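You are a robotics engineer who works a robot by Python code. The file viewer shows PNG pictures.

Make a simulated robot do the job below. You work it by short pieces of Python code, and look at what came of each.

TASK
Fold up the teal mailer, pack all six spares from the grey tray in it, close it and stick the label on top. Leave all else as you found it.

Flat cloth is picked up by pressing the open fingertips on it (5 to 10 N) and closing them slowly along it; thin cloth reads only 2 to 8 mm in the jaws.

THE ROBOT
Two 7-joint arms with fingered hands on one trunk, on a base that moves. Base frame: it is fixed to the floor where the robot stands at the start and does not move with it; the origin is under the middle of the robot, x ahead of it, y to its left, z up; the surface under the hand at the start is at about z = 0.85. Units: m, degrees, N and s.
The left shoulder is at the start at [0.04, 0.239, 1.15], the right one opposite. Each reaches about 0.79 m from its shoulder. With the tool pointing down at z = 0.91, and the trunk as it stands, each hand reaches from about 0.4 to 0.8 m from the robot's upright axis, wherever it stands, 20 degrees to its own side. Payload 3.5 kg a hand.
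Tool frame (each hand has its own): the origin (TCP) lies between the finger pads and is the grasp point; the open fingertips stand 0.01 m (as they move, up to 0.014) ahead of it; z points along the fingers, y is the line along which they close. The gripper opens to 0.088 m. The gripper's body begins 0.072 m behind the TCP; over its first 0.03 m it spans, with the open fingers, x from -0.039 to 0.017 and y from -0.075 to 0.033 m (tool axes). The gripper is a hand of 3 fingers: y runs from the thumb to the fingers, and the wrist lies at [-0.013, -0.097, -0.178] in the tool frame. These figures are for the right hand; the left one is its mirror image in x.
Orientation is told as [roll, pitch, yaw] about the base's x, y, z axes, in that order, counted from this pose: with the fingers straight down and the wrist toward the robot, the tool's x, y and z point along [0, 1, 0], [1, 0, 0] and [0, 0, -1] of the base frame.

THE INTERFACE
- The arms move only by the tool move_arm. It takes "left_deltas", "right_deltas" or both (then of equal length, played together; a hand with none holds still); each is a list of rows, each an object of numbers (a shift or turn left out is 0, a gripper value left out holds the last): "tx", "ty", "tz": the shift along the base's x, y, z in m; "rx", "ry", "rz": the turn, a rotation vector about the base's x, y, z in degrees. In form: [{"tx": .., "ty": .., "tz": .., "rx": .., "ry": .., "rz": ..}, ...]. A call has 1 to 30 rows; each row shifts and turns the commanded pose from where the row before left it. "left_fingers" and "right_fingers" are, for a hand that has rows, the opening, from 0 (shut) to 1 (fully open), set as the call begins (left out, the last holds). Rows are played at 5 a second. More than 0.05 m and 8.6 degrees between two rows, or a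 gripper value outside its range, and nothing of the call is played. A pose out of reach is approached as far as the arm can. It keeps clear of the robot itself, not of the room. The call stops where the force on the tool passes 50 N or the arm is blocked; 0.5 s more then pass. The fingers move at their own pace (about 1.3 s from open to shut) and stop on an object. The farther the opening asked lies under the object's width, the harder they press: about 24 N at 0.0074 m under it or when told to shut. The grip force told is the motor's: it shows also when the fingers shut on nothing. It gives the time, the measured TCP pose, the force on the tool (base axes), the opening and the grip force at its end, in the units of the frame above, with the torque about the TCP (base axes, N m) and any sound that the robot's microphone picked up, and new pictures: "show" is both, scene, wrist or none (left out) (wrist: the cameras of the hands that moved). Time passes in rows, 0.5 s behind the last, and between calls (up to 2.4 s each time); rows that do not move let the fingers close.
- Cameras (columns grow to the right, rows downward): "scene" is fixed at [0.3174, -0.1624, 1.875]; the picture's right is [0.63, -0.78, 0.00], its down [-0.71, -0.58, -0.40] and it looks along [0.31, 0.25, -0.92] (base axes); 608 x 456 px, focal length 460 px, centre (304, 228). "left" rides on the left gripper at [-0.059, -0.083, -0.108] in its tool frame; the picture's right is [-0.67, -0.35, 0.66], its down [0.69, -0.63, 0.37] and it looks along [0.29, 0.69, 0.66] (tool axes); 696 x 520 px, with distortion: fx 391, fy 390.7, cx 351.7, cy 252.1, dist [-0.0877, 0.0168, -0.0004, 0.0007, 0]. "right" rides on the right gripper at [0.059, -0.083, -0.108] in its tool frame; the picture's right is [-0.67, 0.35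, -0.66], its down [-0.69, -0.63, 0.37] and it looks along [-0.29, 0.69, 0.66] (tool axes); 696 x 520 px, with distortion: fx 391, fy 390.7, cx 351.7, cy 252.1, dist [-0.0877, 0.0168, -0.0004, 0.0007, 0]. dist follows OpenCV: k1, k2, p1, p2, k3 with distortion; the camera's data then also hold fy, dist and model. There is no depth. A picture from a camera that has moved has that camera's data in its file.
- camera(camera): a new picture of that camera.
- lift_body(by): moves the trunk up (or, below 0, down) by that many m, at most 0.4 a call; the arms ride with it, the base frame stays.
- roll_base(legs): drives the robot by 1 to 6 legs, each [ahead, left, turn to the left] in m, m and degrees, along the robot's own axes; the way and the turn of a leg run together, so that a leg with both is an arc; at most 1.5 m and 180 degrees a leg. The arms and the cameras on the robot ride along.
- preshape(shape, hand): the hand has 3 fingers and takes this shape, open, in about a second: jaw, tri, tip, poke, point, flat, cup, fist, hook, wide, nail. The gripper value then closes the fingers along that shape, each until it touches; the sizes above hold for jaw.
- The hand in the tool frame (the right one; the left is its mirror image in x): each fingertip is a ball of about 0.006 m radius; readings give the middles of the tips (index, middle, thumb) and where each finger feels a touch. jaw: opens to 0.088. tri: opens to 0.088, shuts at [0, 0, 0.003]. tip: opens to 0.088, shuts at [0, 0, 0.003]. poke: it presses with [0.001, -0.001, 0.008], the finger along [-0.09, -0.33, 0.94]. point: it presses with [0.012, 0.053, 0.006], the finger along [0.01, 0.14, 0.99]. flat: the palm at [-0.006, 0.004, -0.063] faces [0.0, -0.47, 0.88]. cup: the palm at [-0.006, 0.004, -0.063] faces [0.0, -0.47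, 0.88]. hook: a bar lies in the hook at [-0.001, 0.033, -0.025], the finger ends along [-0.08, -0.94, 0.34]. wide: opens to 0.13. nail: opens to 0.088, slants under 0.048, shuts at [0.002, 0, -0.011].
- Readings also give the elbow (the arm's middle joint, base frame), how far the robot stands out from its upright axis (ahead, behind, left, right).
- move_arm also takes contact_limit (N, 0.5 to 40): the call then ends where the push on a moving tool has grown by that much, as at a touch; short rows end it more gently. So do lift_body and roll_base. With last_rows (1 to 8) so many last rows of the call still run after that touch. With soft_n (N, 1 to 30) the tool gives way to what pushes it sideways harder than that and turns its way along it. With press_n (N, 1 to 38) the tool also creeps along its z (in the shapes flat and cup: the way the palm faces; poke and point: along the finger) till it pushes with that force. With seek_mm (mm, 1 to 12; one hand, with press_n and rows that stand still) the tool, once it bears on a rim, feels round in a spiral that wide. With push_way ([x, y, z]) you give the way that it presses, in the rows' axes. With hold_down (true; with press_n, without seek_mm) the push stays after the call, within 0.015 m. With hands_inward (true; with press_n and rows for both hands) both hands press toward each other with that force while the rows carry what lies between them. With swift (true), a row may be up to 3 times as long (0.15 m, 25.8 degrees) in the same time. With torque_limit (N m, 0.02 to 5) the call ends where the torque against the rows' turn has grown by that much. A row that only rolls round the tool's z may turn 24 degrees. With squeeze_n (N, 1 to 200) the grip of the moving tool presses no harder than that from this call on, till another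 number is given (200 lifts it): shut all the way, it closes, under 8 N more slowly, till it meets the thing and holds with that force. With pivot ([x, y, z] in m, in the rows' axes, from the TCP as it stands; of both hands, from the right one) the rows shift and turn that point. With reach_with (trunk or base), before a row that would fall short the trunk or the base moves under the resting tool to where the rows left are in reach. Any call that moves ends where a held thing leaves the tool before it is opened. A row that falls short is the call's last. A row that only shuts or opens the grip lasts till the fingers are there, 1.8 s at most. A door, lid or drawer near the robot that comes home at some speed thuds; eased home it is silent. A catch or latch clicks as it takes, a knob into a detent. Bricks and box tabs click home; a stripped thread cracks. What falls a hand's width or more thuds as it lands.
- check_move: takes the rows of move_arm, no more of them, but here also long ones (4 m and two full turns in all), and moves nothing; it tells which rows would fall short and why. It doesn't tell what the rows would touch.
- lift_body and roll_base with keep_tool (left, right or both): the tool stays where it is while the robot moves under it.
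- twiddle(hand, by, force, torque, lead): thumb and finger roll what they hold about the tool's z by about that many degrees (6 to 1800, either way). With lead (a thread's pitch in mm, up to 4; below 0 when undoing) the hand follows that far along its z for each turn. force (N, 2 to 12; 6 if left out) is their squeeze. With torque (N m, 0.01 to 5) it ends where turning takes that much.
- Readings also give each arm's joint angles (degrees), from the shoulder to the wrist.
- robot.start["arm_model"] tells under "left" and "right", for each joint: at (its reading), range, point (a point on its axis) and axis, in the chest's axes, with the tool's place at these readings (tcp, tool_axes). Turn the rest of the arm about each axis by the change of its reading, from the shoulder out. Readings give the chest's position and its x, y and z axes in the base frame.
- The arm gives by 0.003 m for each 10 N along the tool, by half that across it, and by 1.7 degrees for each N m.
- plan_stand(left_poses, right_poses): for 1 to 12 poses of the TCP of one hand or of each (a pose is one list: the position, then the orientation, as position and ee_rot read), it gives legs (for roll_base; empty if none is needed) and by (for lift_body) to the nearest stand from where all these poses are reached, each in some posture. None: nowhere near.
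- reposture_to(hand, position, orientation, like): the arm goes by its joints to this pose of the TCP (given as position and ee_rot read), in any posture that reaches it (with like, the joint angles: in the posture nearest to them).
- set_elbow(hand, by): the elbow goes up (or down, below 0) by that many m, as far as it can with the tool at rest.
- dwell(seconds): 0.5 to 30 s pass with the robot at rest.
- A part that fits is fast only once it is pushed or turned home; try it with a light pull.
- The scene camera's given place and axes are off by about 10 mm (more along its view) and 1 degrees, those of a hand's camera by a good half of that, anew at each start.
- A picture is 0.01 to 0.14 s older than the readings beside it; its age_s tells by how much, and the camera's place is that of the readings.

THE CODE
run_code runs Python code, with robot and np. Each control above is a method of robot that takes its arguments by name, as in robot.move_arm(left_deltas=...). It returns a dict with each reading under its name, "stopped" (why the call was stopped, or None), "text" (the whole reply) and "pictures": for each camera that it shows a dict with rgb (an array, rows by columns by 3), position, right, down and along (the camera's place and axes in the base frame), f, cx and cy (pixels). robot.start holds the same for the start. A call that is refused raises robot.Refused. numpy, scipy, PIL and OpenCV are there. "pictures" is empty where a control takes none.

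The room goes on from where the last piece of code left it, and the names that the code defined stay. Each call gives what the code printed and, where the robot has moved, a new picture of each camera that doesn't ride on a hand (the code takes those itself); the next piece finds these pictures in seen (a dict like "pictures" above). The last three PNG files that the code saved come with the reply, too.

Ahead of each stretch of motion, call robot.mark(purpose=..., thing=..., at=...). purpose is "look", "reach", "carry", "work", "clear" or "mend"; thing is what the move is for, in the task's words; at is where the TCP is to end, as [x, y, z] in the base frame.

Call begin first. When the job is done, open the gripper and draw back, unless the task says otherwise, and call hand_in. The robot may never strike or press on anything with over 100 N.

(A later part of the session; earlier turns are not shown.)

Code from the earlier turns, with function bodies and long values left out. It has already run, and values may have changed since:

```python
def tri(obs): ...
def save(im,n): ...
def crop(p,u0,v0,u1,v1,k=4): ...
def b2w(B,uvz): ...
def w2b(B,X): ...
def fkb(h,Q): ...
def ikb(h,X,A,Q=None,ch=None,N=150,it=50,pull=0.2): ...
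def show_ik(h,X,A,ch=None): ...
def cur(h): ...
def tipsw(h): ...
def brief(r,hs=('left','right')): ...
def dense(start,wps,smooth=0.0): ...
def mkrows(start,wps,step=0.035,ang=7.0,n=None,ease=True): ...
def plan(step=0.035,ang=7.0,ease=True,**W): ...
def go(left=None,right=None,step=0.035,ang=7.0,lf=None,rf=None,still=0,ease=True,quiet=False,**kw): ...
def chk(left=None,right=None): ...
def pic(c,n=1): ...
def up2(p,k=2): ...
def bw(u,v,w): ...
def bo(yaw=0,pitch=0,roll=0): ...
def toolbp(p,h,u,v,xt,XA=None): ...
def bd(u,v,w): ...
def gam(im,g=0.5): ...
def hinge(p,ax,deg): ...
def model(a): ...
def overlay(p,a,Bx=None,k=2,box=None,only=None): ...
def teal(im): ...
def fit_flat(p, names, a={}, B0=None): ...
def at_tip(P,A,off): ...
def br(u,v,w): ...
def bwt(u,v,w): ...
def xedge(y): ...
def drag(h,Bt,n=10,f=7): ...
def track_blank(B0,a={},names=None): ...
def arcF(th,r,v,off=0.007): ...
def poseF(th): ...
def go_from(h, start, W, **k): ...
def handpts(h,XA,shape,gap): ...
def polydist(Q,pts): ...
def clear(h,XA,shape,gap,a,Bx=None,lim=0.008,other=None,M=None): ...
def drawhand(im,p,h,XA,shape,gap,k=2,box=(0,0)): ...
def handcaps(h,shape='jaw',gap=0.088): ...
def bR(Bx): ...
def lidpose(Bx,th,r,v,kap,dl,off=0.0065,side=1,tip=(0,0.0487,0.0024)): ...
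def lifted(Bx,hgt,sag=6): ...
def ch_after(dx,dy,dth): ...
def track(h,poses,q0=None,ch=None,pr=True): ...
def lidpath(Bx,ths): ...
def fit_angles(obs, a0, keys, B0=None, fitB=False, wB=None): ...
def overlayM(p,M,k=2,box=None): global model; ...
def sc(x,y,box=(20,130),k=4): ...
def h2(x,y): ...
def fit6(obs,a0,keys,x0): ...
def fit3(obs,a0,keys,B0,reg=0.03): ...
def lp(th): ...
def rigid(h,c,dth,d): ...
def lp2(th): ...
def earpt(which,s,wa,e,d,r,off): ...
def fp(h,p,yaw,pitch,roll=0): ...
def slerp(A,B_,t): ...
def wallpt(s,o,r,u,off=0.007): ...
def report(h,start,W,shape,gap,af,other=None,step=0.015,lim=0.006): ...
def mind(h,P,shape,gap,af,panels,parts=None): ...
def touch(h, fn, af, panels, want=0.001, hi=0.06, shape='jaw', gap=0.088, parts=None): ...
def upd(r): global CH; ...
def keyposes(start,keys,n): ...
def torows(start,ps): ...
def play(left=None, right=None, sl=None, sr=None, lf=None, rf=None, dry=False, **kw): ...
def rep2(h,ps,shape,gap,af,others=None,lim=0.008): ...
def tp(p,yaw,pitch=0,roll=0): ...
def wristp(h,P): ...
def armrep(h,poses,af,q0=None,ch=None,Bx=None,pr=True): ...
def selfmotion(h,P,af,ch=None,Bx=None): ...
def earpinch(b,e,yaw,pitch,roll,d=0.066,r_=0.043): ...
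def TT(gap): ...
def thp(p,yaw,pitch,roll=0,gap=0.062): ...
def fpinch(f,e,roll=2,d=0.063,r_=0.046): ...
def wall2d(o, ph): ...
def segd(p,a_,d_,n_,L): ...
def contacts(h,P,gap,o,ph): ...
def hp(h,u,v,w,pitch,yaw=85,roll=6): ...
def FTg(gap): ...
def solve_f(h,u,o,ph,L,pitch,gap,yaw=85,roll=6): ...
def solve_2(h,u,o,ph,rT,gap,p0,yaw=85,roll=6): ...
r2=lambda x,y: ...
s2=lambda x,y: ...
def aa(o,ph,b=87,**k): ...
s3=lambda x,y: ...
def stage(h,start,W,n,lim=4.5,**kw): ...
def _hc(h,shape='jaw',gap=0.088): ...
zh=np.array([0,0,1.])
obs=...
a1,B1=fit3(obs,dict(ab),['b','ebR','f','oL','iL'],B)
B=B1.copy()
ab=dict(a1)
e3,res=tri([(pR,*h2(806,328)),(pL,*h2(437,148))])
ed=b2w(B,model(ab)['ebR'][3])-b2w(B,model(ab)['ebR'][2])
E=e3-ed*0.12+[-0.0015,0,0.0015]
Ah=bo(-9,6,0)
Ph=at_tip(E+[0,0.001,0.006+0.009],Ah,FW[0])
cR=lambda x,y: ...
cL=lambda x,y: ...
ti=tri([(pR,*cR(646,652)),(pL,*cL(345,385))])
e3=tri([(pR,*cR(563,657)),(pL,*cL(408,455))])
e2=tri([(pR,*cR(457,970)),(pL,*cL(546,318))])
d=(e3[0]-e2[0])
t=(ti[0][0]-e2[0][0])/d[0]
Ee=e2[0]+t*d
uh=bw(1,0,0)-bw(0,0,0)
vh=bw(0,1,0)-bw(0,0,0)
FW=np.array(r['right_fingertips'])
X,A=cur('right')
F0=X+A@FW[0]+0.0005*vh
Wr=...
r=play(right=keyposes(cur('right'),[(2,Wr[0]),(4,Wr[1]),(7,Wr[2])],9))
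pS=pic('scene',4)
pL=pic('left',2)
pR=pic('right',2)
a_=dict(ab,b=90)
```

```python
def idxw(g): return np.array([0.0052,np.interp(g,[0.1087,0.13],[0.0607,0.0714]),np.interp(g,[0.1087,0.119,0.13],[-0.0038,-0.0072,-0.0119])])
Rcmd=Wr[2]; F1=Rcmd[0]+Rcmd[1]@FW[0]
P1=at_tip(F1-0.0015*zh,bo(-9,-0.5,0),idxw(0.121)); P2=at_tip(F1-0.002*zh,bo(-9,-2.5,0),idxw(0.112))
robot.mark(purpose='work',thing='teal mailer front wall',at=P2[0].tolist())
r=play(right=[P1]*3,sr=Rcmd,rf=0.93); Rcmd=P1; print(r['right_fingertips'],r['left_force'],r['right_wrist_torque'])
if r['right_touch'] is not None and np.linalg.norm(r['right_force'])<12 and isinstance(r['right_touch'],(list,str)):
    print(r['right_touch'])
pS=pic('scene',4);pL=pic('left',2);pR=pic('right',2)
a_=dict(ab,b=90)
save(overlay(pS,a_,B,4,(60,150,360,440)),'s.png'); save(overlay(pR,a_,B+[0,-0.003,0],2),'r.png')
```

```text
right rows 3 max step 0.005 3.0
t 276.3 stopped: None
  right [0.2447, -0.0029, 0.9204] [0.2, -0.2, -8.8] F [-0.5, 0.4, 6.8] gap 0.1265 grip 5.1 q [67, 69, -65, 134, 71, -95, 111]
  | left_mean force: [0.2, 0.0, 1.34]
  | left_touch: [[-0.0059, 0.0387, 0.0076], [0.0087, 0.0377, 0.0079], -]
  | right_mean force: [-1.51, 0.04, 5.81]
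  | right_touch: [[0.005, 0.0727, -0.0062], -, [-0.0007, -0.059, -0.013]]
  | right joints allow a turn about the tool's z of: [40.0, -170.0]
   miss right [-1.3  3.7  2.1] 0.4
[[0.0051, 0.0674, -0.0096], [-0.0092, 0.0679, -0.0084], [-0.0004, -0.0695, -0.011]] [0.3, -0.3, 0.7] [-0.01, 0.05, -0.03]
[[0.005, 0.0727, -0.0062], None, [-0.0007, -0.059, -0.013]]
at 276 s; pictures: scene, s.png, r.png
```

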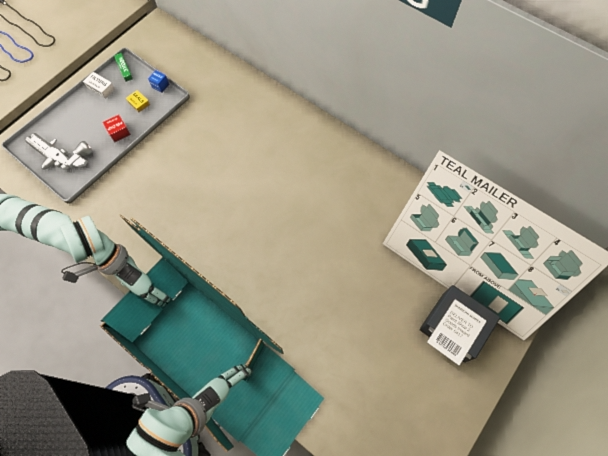

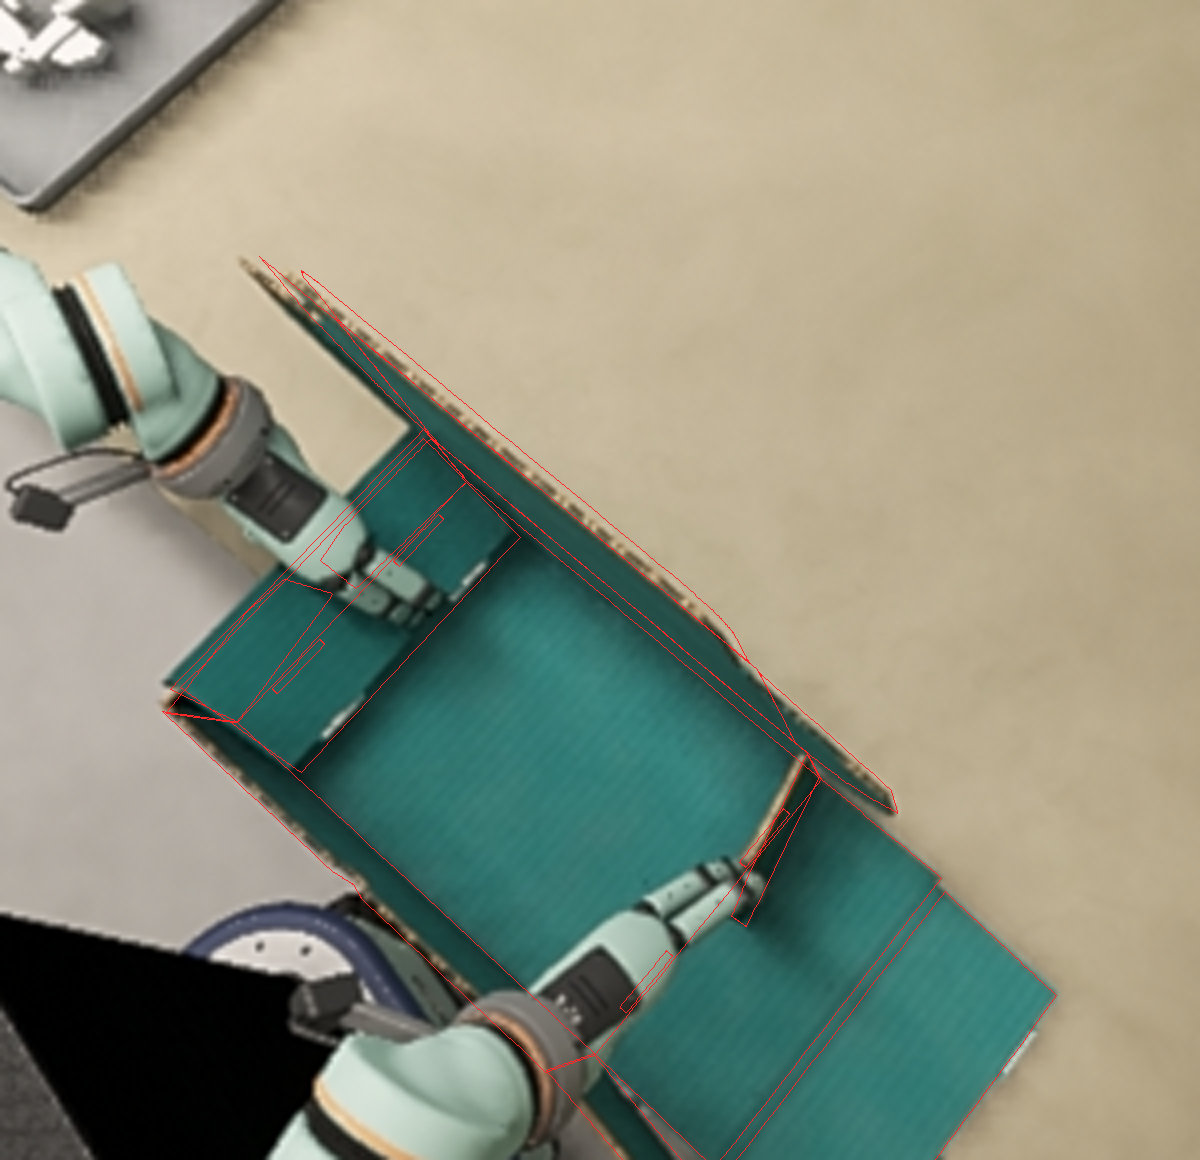

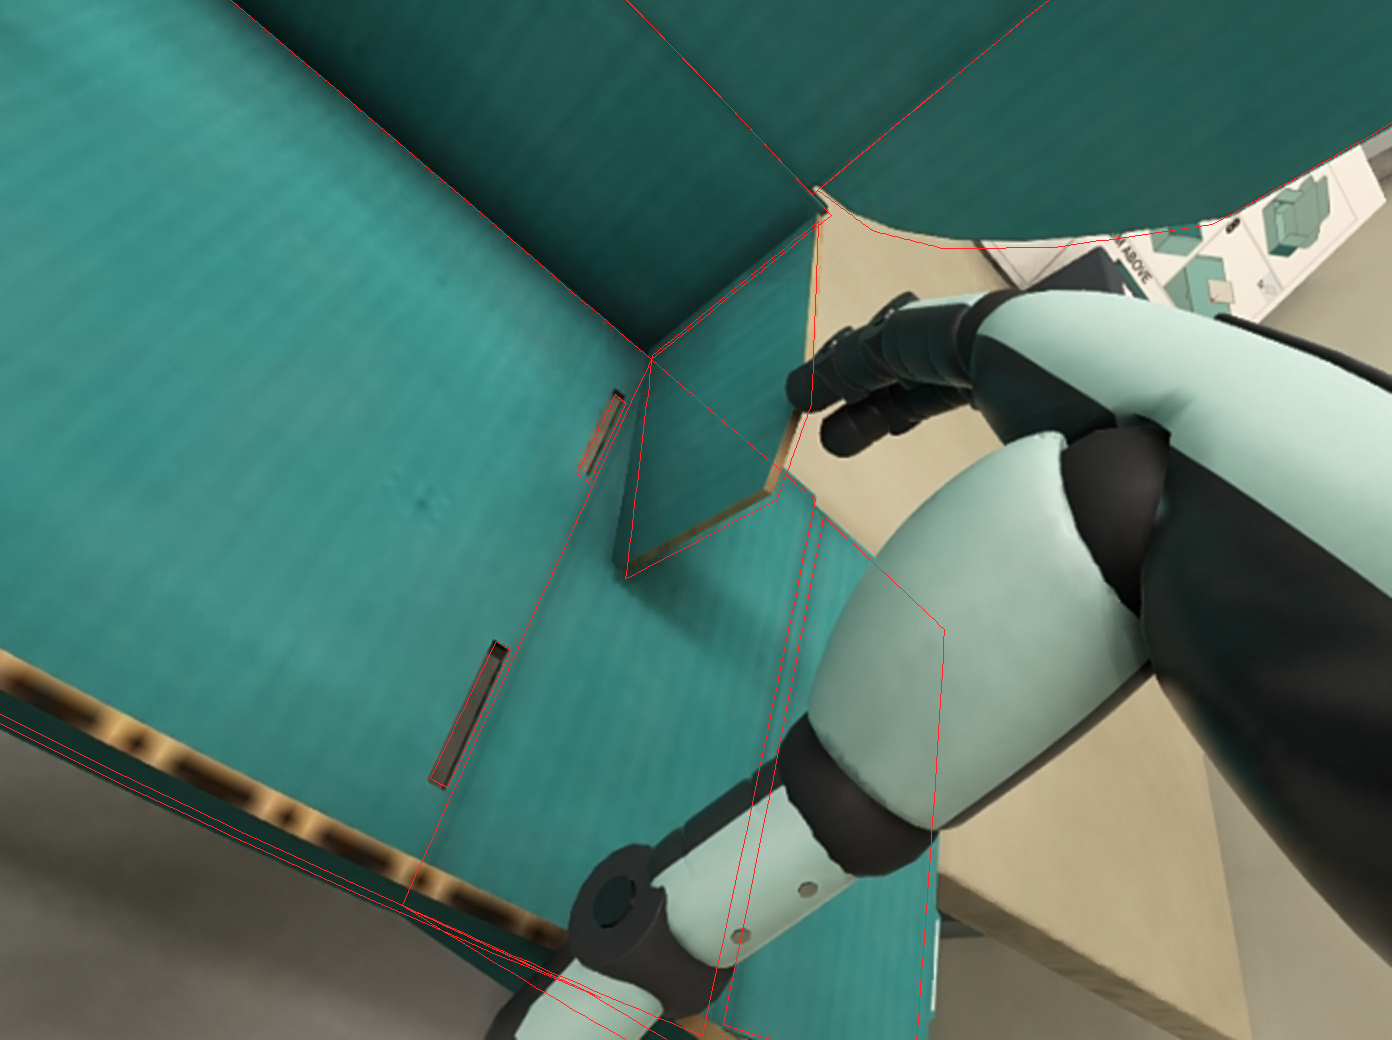

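```python
P2=(Rcmd[0]+0.0035*uh+0.004*zh,bo(-9,0,0))
r=play(right=[P2]*4,sr=Rcmd,rf=0.86,squeeze_n=9); Rcmd=P2; print(r['right_fingertips'],r['left_force'],r['right_wrist_torque'])
pS=pic('scene',4);pL=pic('left',2);pR=pic('right',2)
a_=dict(ab,b=91,f=89)
save(overlay(pS,a_,B,4,(60,150,360,440)),'s.png'); save(overlay(pL,a_,B,2),'l.png'); save(overlay(pR,a_,B+[0,-0.003,0],2),'r.png')
```

```text
right rows 4 max step 0.005 0.5
t 277.6 stopped: None
  right [0.25, -0.0044, 0.9239] [0.2, -0.3, -8.9] F [-1.9, -0.1, 3.5] gap 0.1212 grip 4.8 q [67, 69, -64, 133, 72, -95, 111]
  | left_mean force: [-0.14, 0.03, 1.33]
  | left_touch: [-, [0.0091, 0.0389, 0.0086], -]
  | right_mean force: [-1.35, 0.31, 3.26]
  | right_touch: [[0.0058, 0.0692, -0.0034], -, [0.0004, -0.0545, -0.0111]]
  | right joints allow a turn about the tool's z of: [40.0, -160.0]
   miss right [0.5 2.2 1.6] 0.4
[[0.0052, 0.0649, -0.0079], [-0.0097, 0.0667, -0.0081], [0.0005, -0.0649, -0.0091]] [0.1, -0.6, 1.4] [-0.01, -0.06, -0.01]
at 278 s; pictures: scene, s.png, l.png, r.png
```

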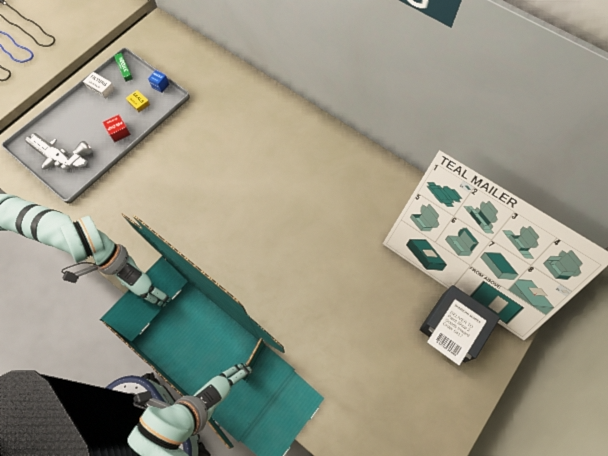

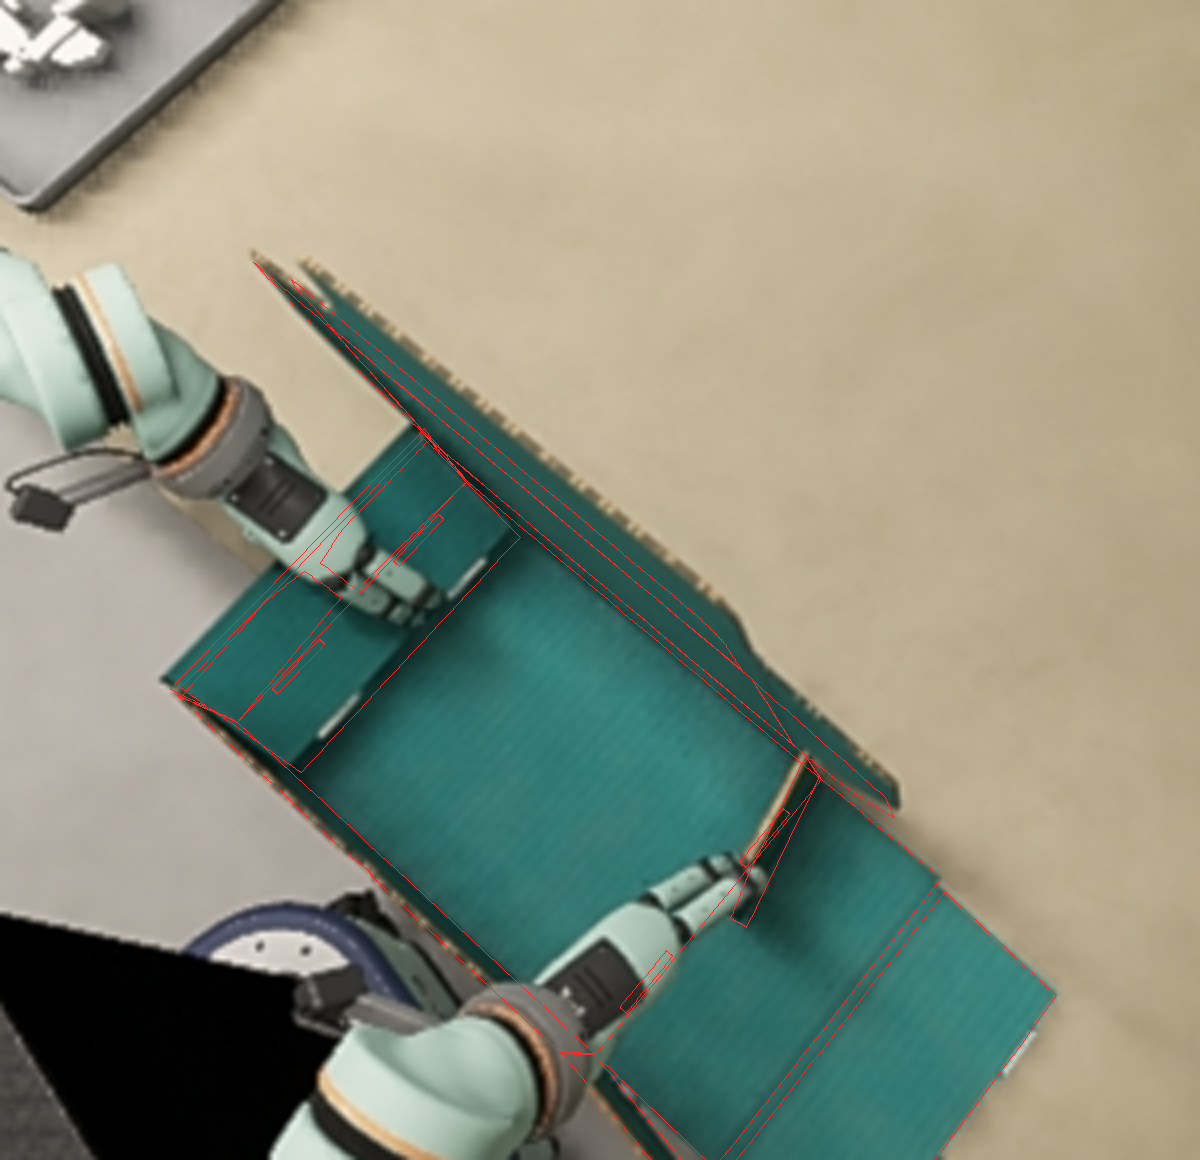

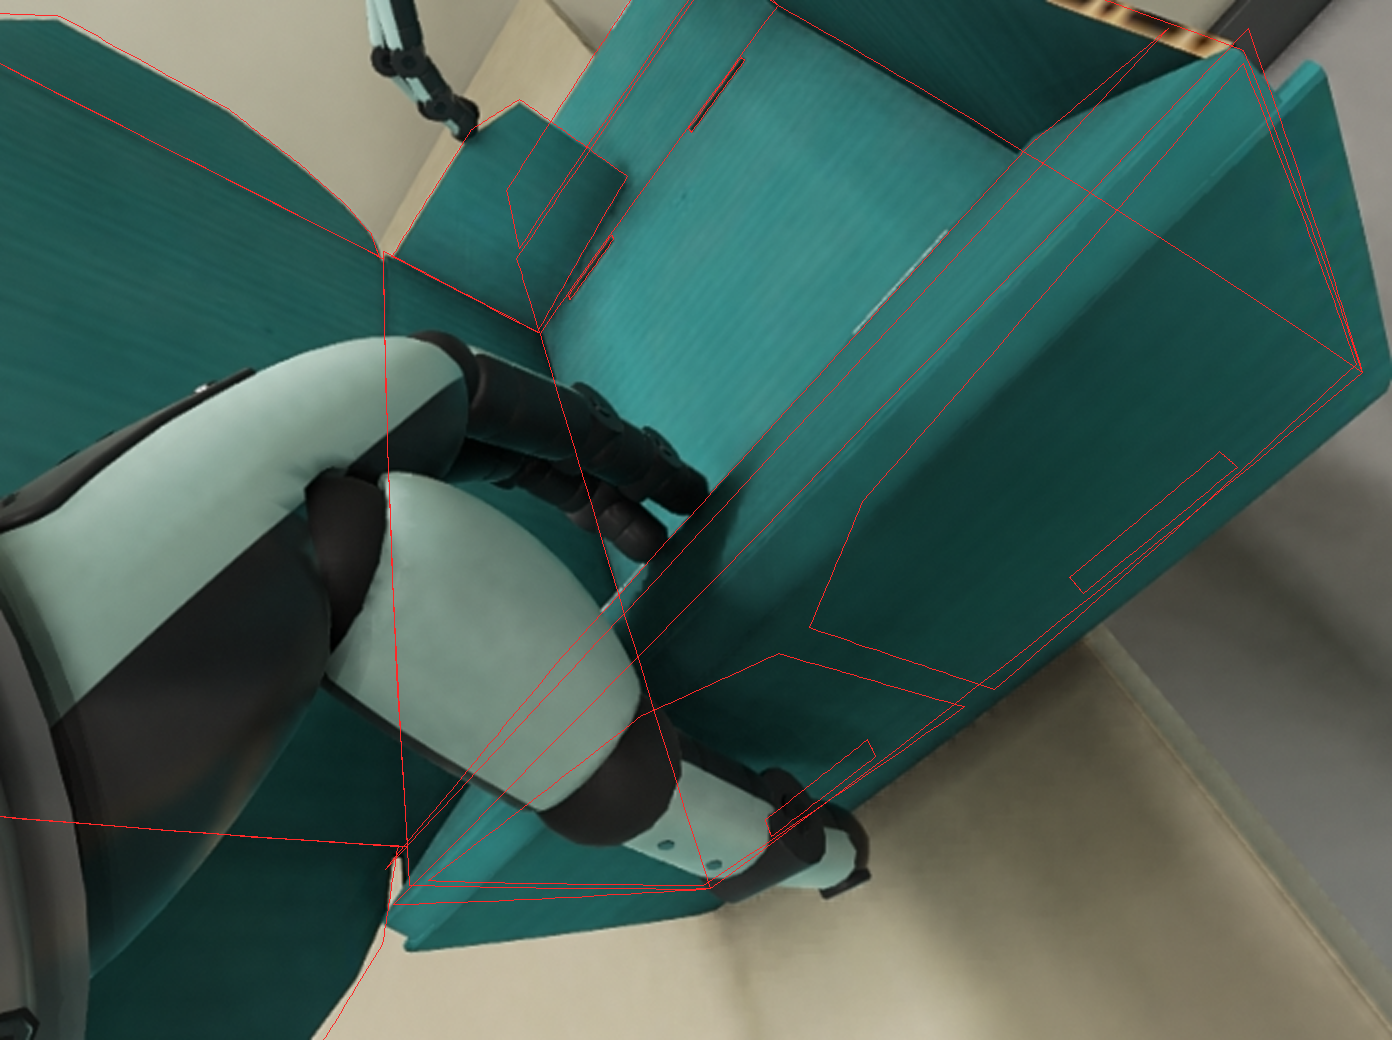

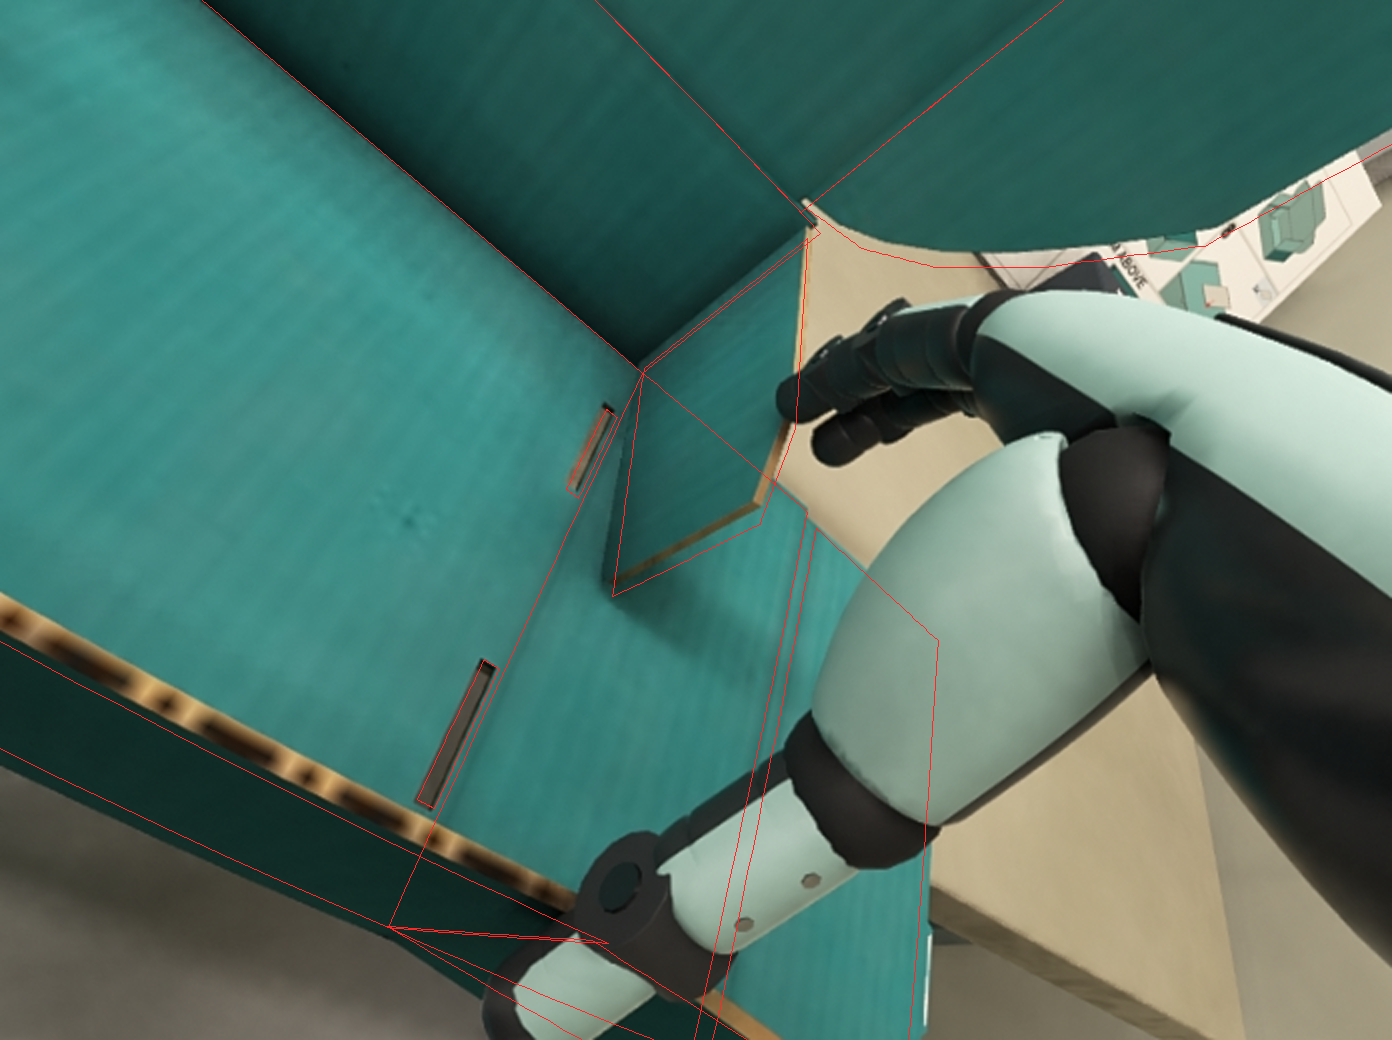

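```python
obs=[(pL,'oL',0,h2(1390,385)),(pL,'oL',1,h2(1322,63)),(pL,'oL',2,h2(405,948)),(pL,'oL',3,h2(718,910)),(pL,'iL',0,h2(1240,48)),(pL,'iL',3,h2(385,922)),(pL,'iL',1,h2(1037,135)),(pS,'oL',1,s3(162,680)),(pS,'iL',1,s3(293,766)),(pS,'iL',2,s3(512,535))]
a1,BL=fit3(obs,dict(ab,f=90,b=90),['oL','sL','iL'],B)
print(w2b(BL,cur('left')[0]),w2b(B,cur('left')[0]))
save(overlay(pL,a1,BL,2),'l.png')
```

```text
[0.2862 0.1463] -0.05 {'f': 90, 'b': 90, 'l': -0.3, 'efL': 86.2, 'efR': -6.8, 'ebL': 87.7, 'oL': 85.5, 'sL': 55.5, 'iL': 74.7, 'ebR': 76.2, 'dL': -2.1, 'oR': 0} res [0.6 1.3 1.2 0.5 0.3 0.9 0.7 0.9 0.8 1.6]
[0.01894814 0.1200706  0.9051    ] [0.01877947 0.12512756 0.9051    ]
at 278 s; pictures: l.png
```

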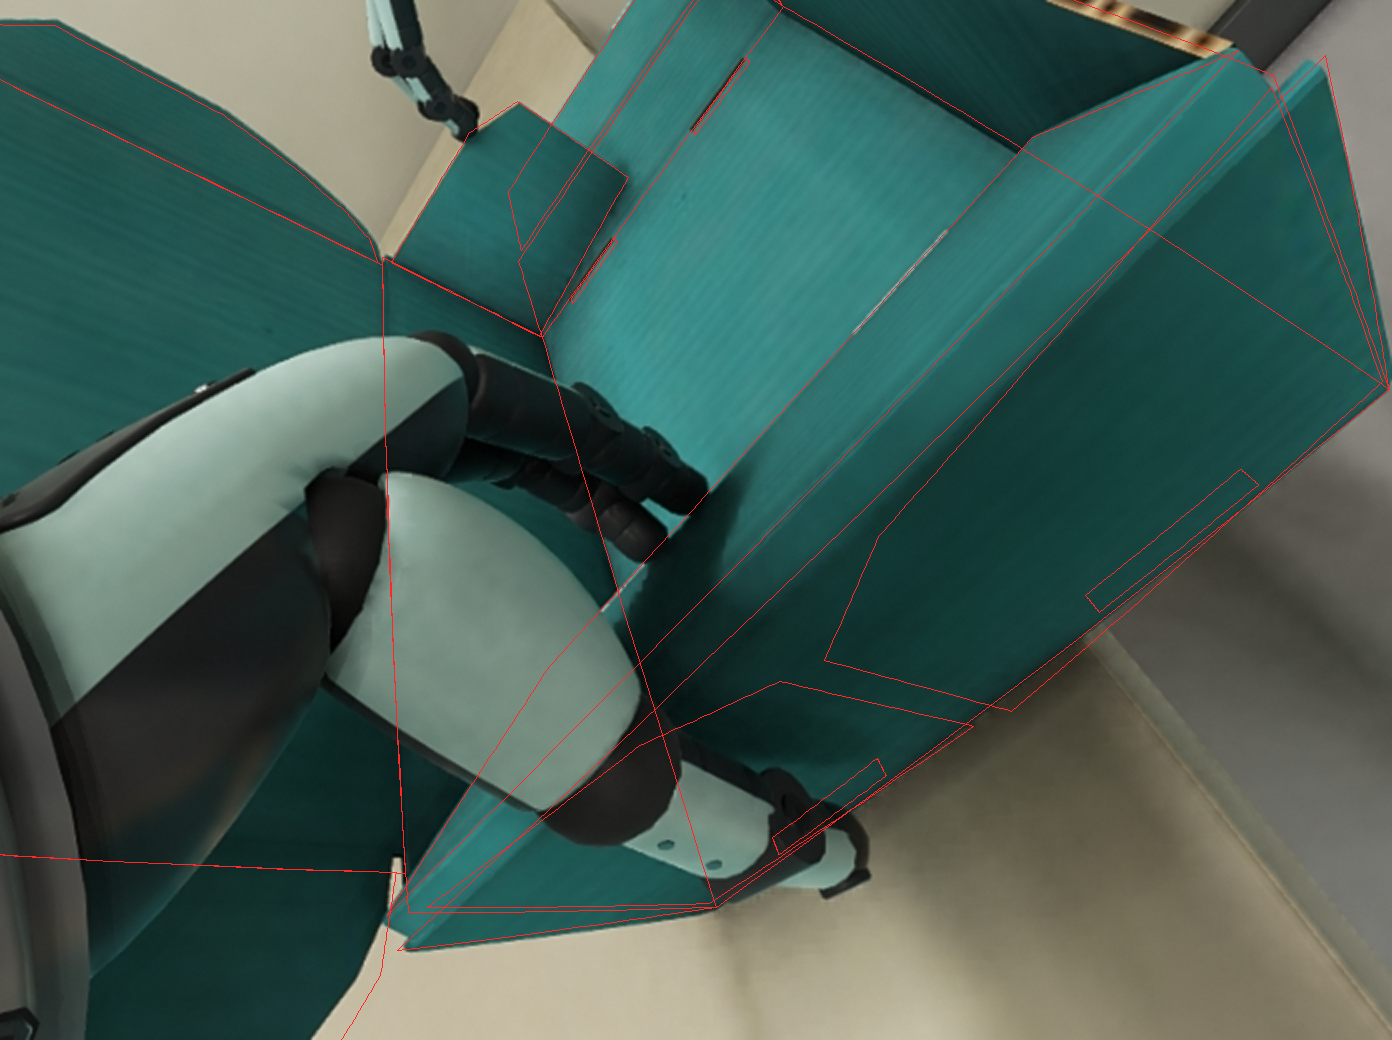

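```python
B=BL.copy()
P1=hp('left',0.018,0.126,0.051,0,86,6); P2=hp('left',0.018,0.1355,0.044,0,86,6)
robot.mark(purpose='work',thing='teal mailer left wall',at=P2[0].tolist())
r=play(left=keyposes(cur('left'),[(2,P1)],4),lf=0.42,squeeze_n=16); Lcmd=P1; print(r['left_fingertips'],r['right_force'],r['right_touch'])
pS=pic('scene',4);pL=pic('left',2);pR=pic('right',2)
save(crop(pS,60,230,360,440,4),'s.png'); save(crop(pL,0,0,696,520,2),'l.png')
```

```text
left rows 4 max step 0.004 0.3
t 279.1 stopped: None
  left [0.3043, 0.2723, 0.9003] [5.8, 0.2, -85.9] F [0.2, 0.3, 2.3] gap 0.0554 grip 5.3 q [53, 54, -44, 115, 95, -75, 6]
  | left_mean force: [-0.13, -1.89, 0.89]
  | left_touch: [[-0.0045, 0.034, 0.0079], [0.0095, 0.0328, 0.0079], [-0.0007, -0.0234, 0.003]]
  | right_mean force: [-0.46, 0.39, 2.38]
  | right_touch: [-, -, [0.0012, -0.0497, -0.012]]
  | left joints allow a turn about the tool's z of: [250.0, -90.0]
   miss left [ 0.  -0.  -0.7] 0.3
[[-0.0046, 0.0363, 0.0045], [0.009, 0.0368, 0.004], [-0.0002, -0.0279, 0.0026]] [-0.9, -0.7, -0.4] [None, None, [0.0012, -0.0497, -0.012]]
at 279 s; pictures: scene, s.png, l.png
```

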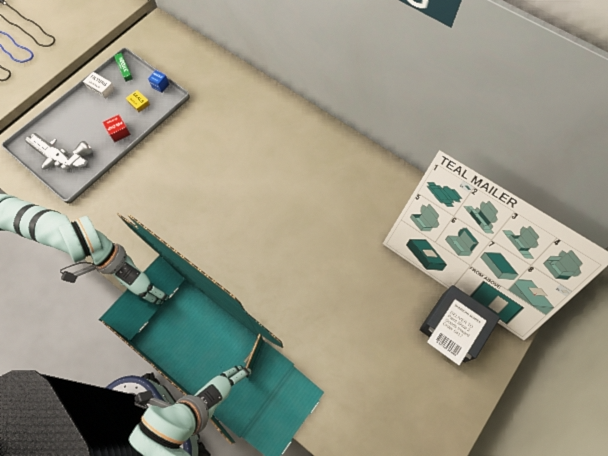

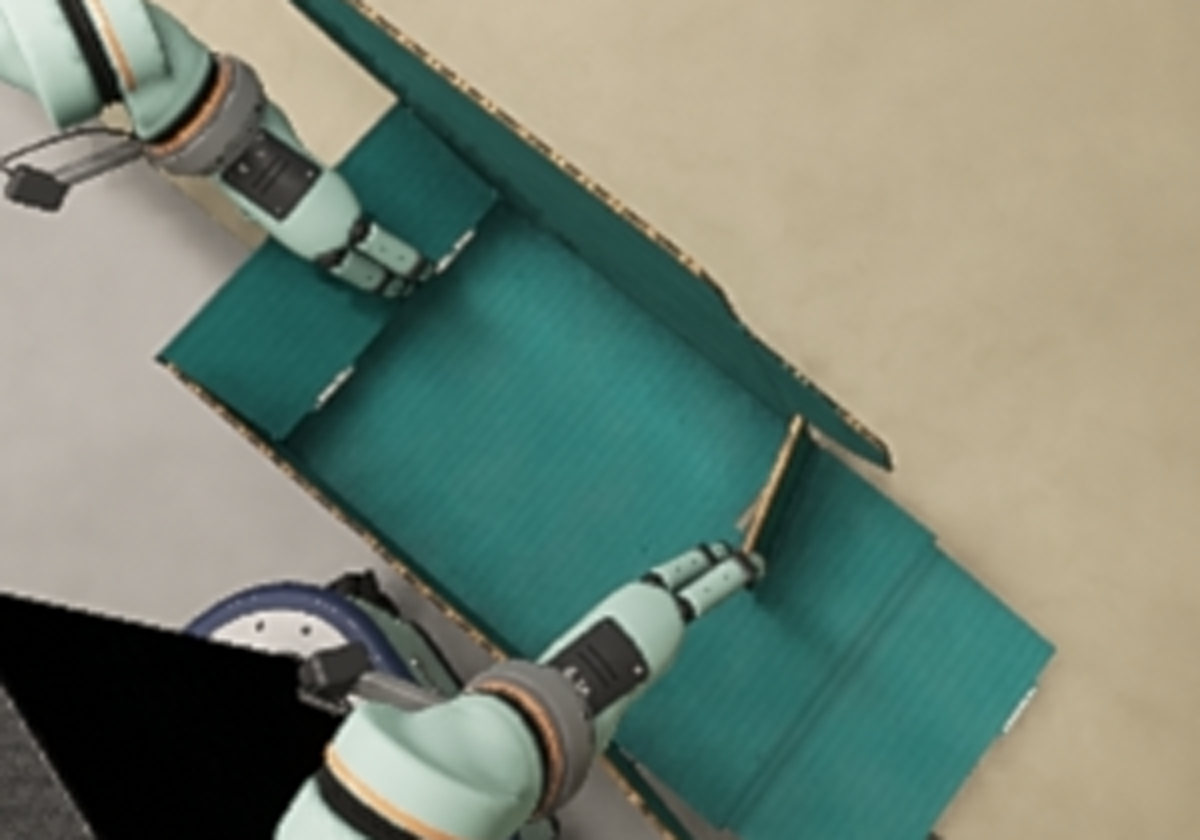

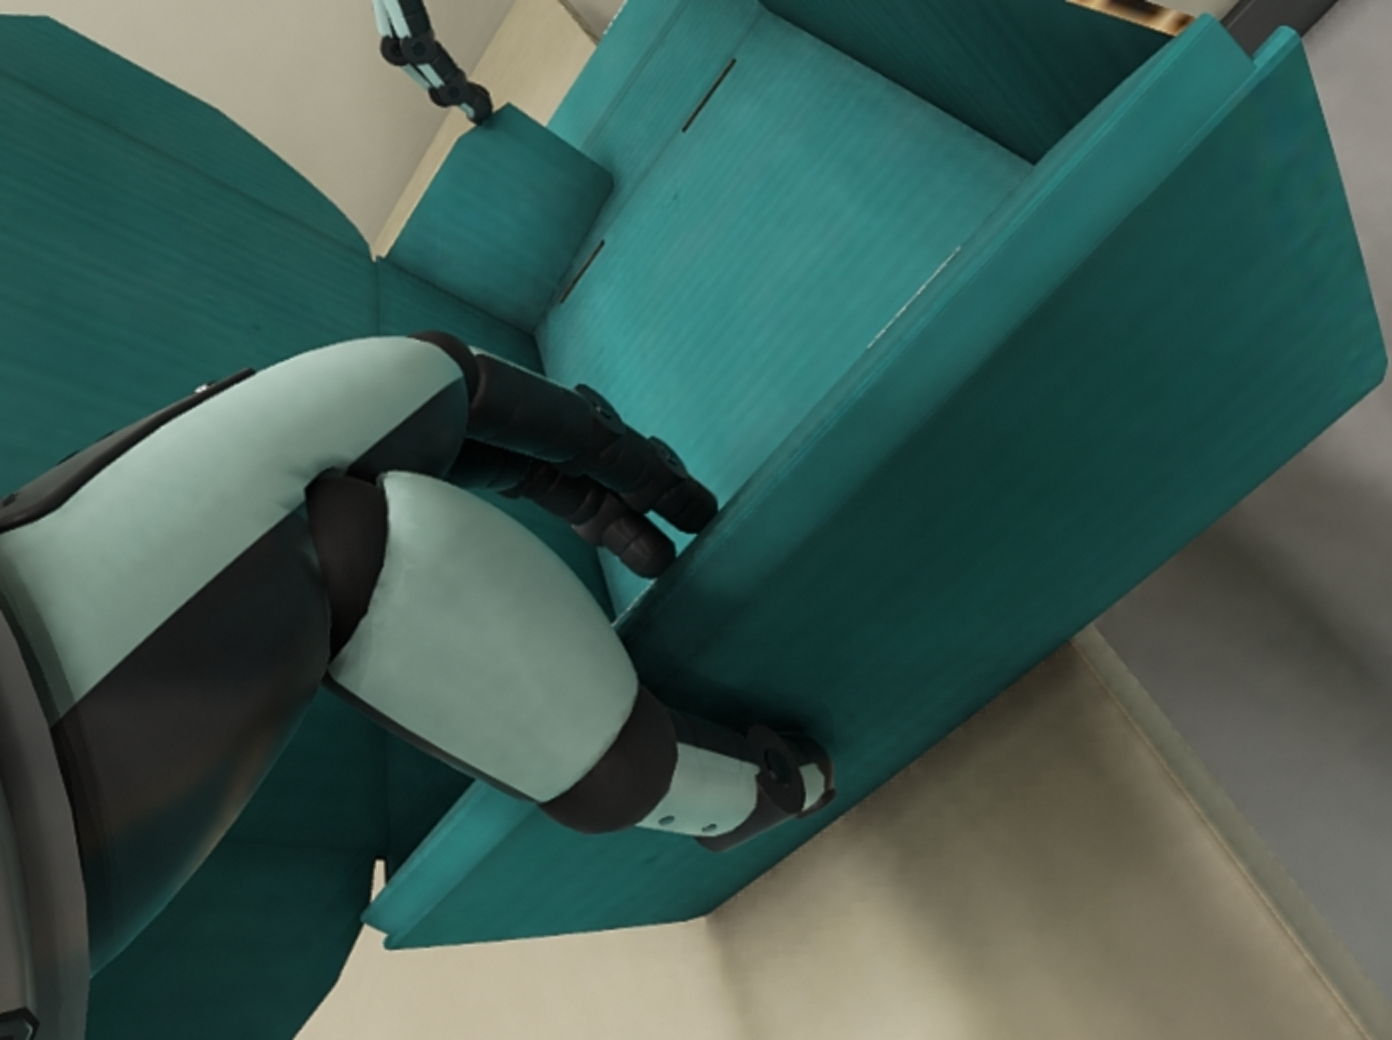

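```python
r=upd(robot.dwell(seconds=0.5)); brief(r); print(r['left_fingertips'],r['left_wrist_torque'],r['right_fingertips'])
pS=pic('scene',4);pL=pic('left',2);pR=pic('right',2)
a_=dict(ab,b=90,f=90,oL=82,sL=68,iL=72)
save(overlay(pS,a_,B,4,(60,150,360,440)),'s.png'); save(overlay(pL,a_,B,2),'l.png'); save(overlay(pR,a_,B+[0,-0.005,0],2),'r.png')
```

```text
t 279.6 stopped: None
  left [0.3039, 0.2735, 0.9003] [5.9, 0.1, -85.8] F [0.6, 1.0, -0.3] gap 0.0474 grip 8.9 q [53, 54, -44, 115, 95, -75, 6]
  right [0.2503, -0.0045, 0.9215] [0.2, 0.3, -8.7] F [0.3, -0.1, 0.9] gap 0.1125 grip 0.0 q [67, 69, -64, 133, 73, -94, 110]
  | left_mean force: [-0.19, 0.67, 0.02]
  | left_touch: [[-0.0047, 0.0293, 0.0066], [0.0089, 0.0276, 0.0053], [0.0001, -0.0198, 0.0017]]
  | right_mean force: [-0.54, -0.36, 0.15]
[[-0.0048, 0.0328, 0.0043], [0.0091, 0.0325, 0.0031], [-0.0009, -0.0248, 0.002]] [-0.03, -0.01, 0.03] [[0.005, 0.0607, -0.0051], [-0.009, 0.062, -0.0036], [-0.0002, -0.0627, -0.0067]]
at 280 s; pictures: scene, s.png, l.png, r.png
```

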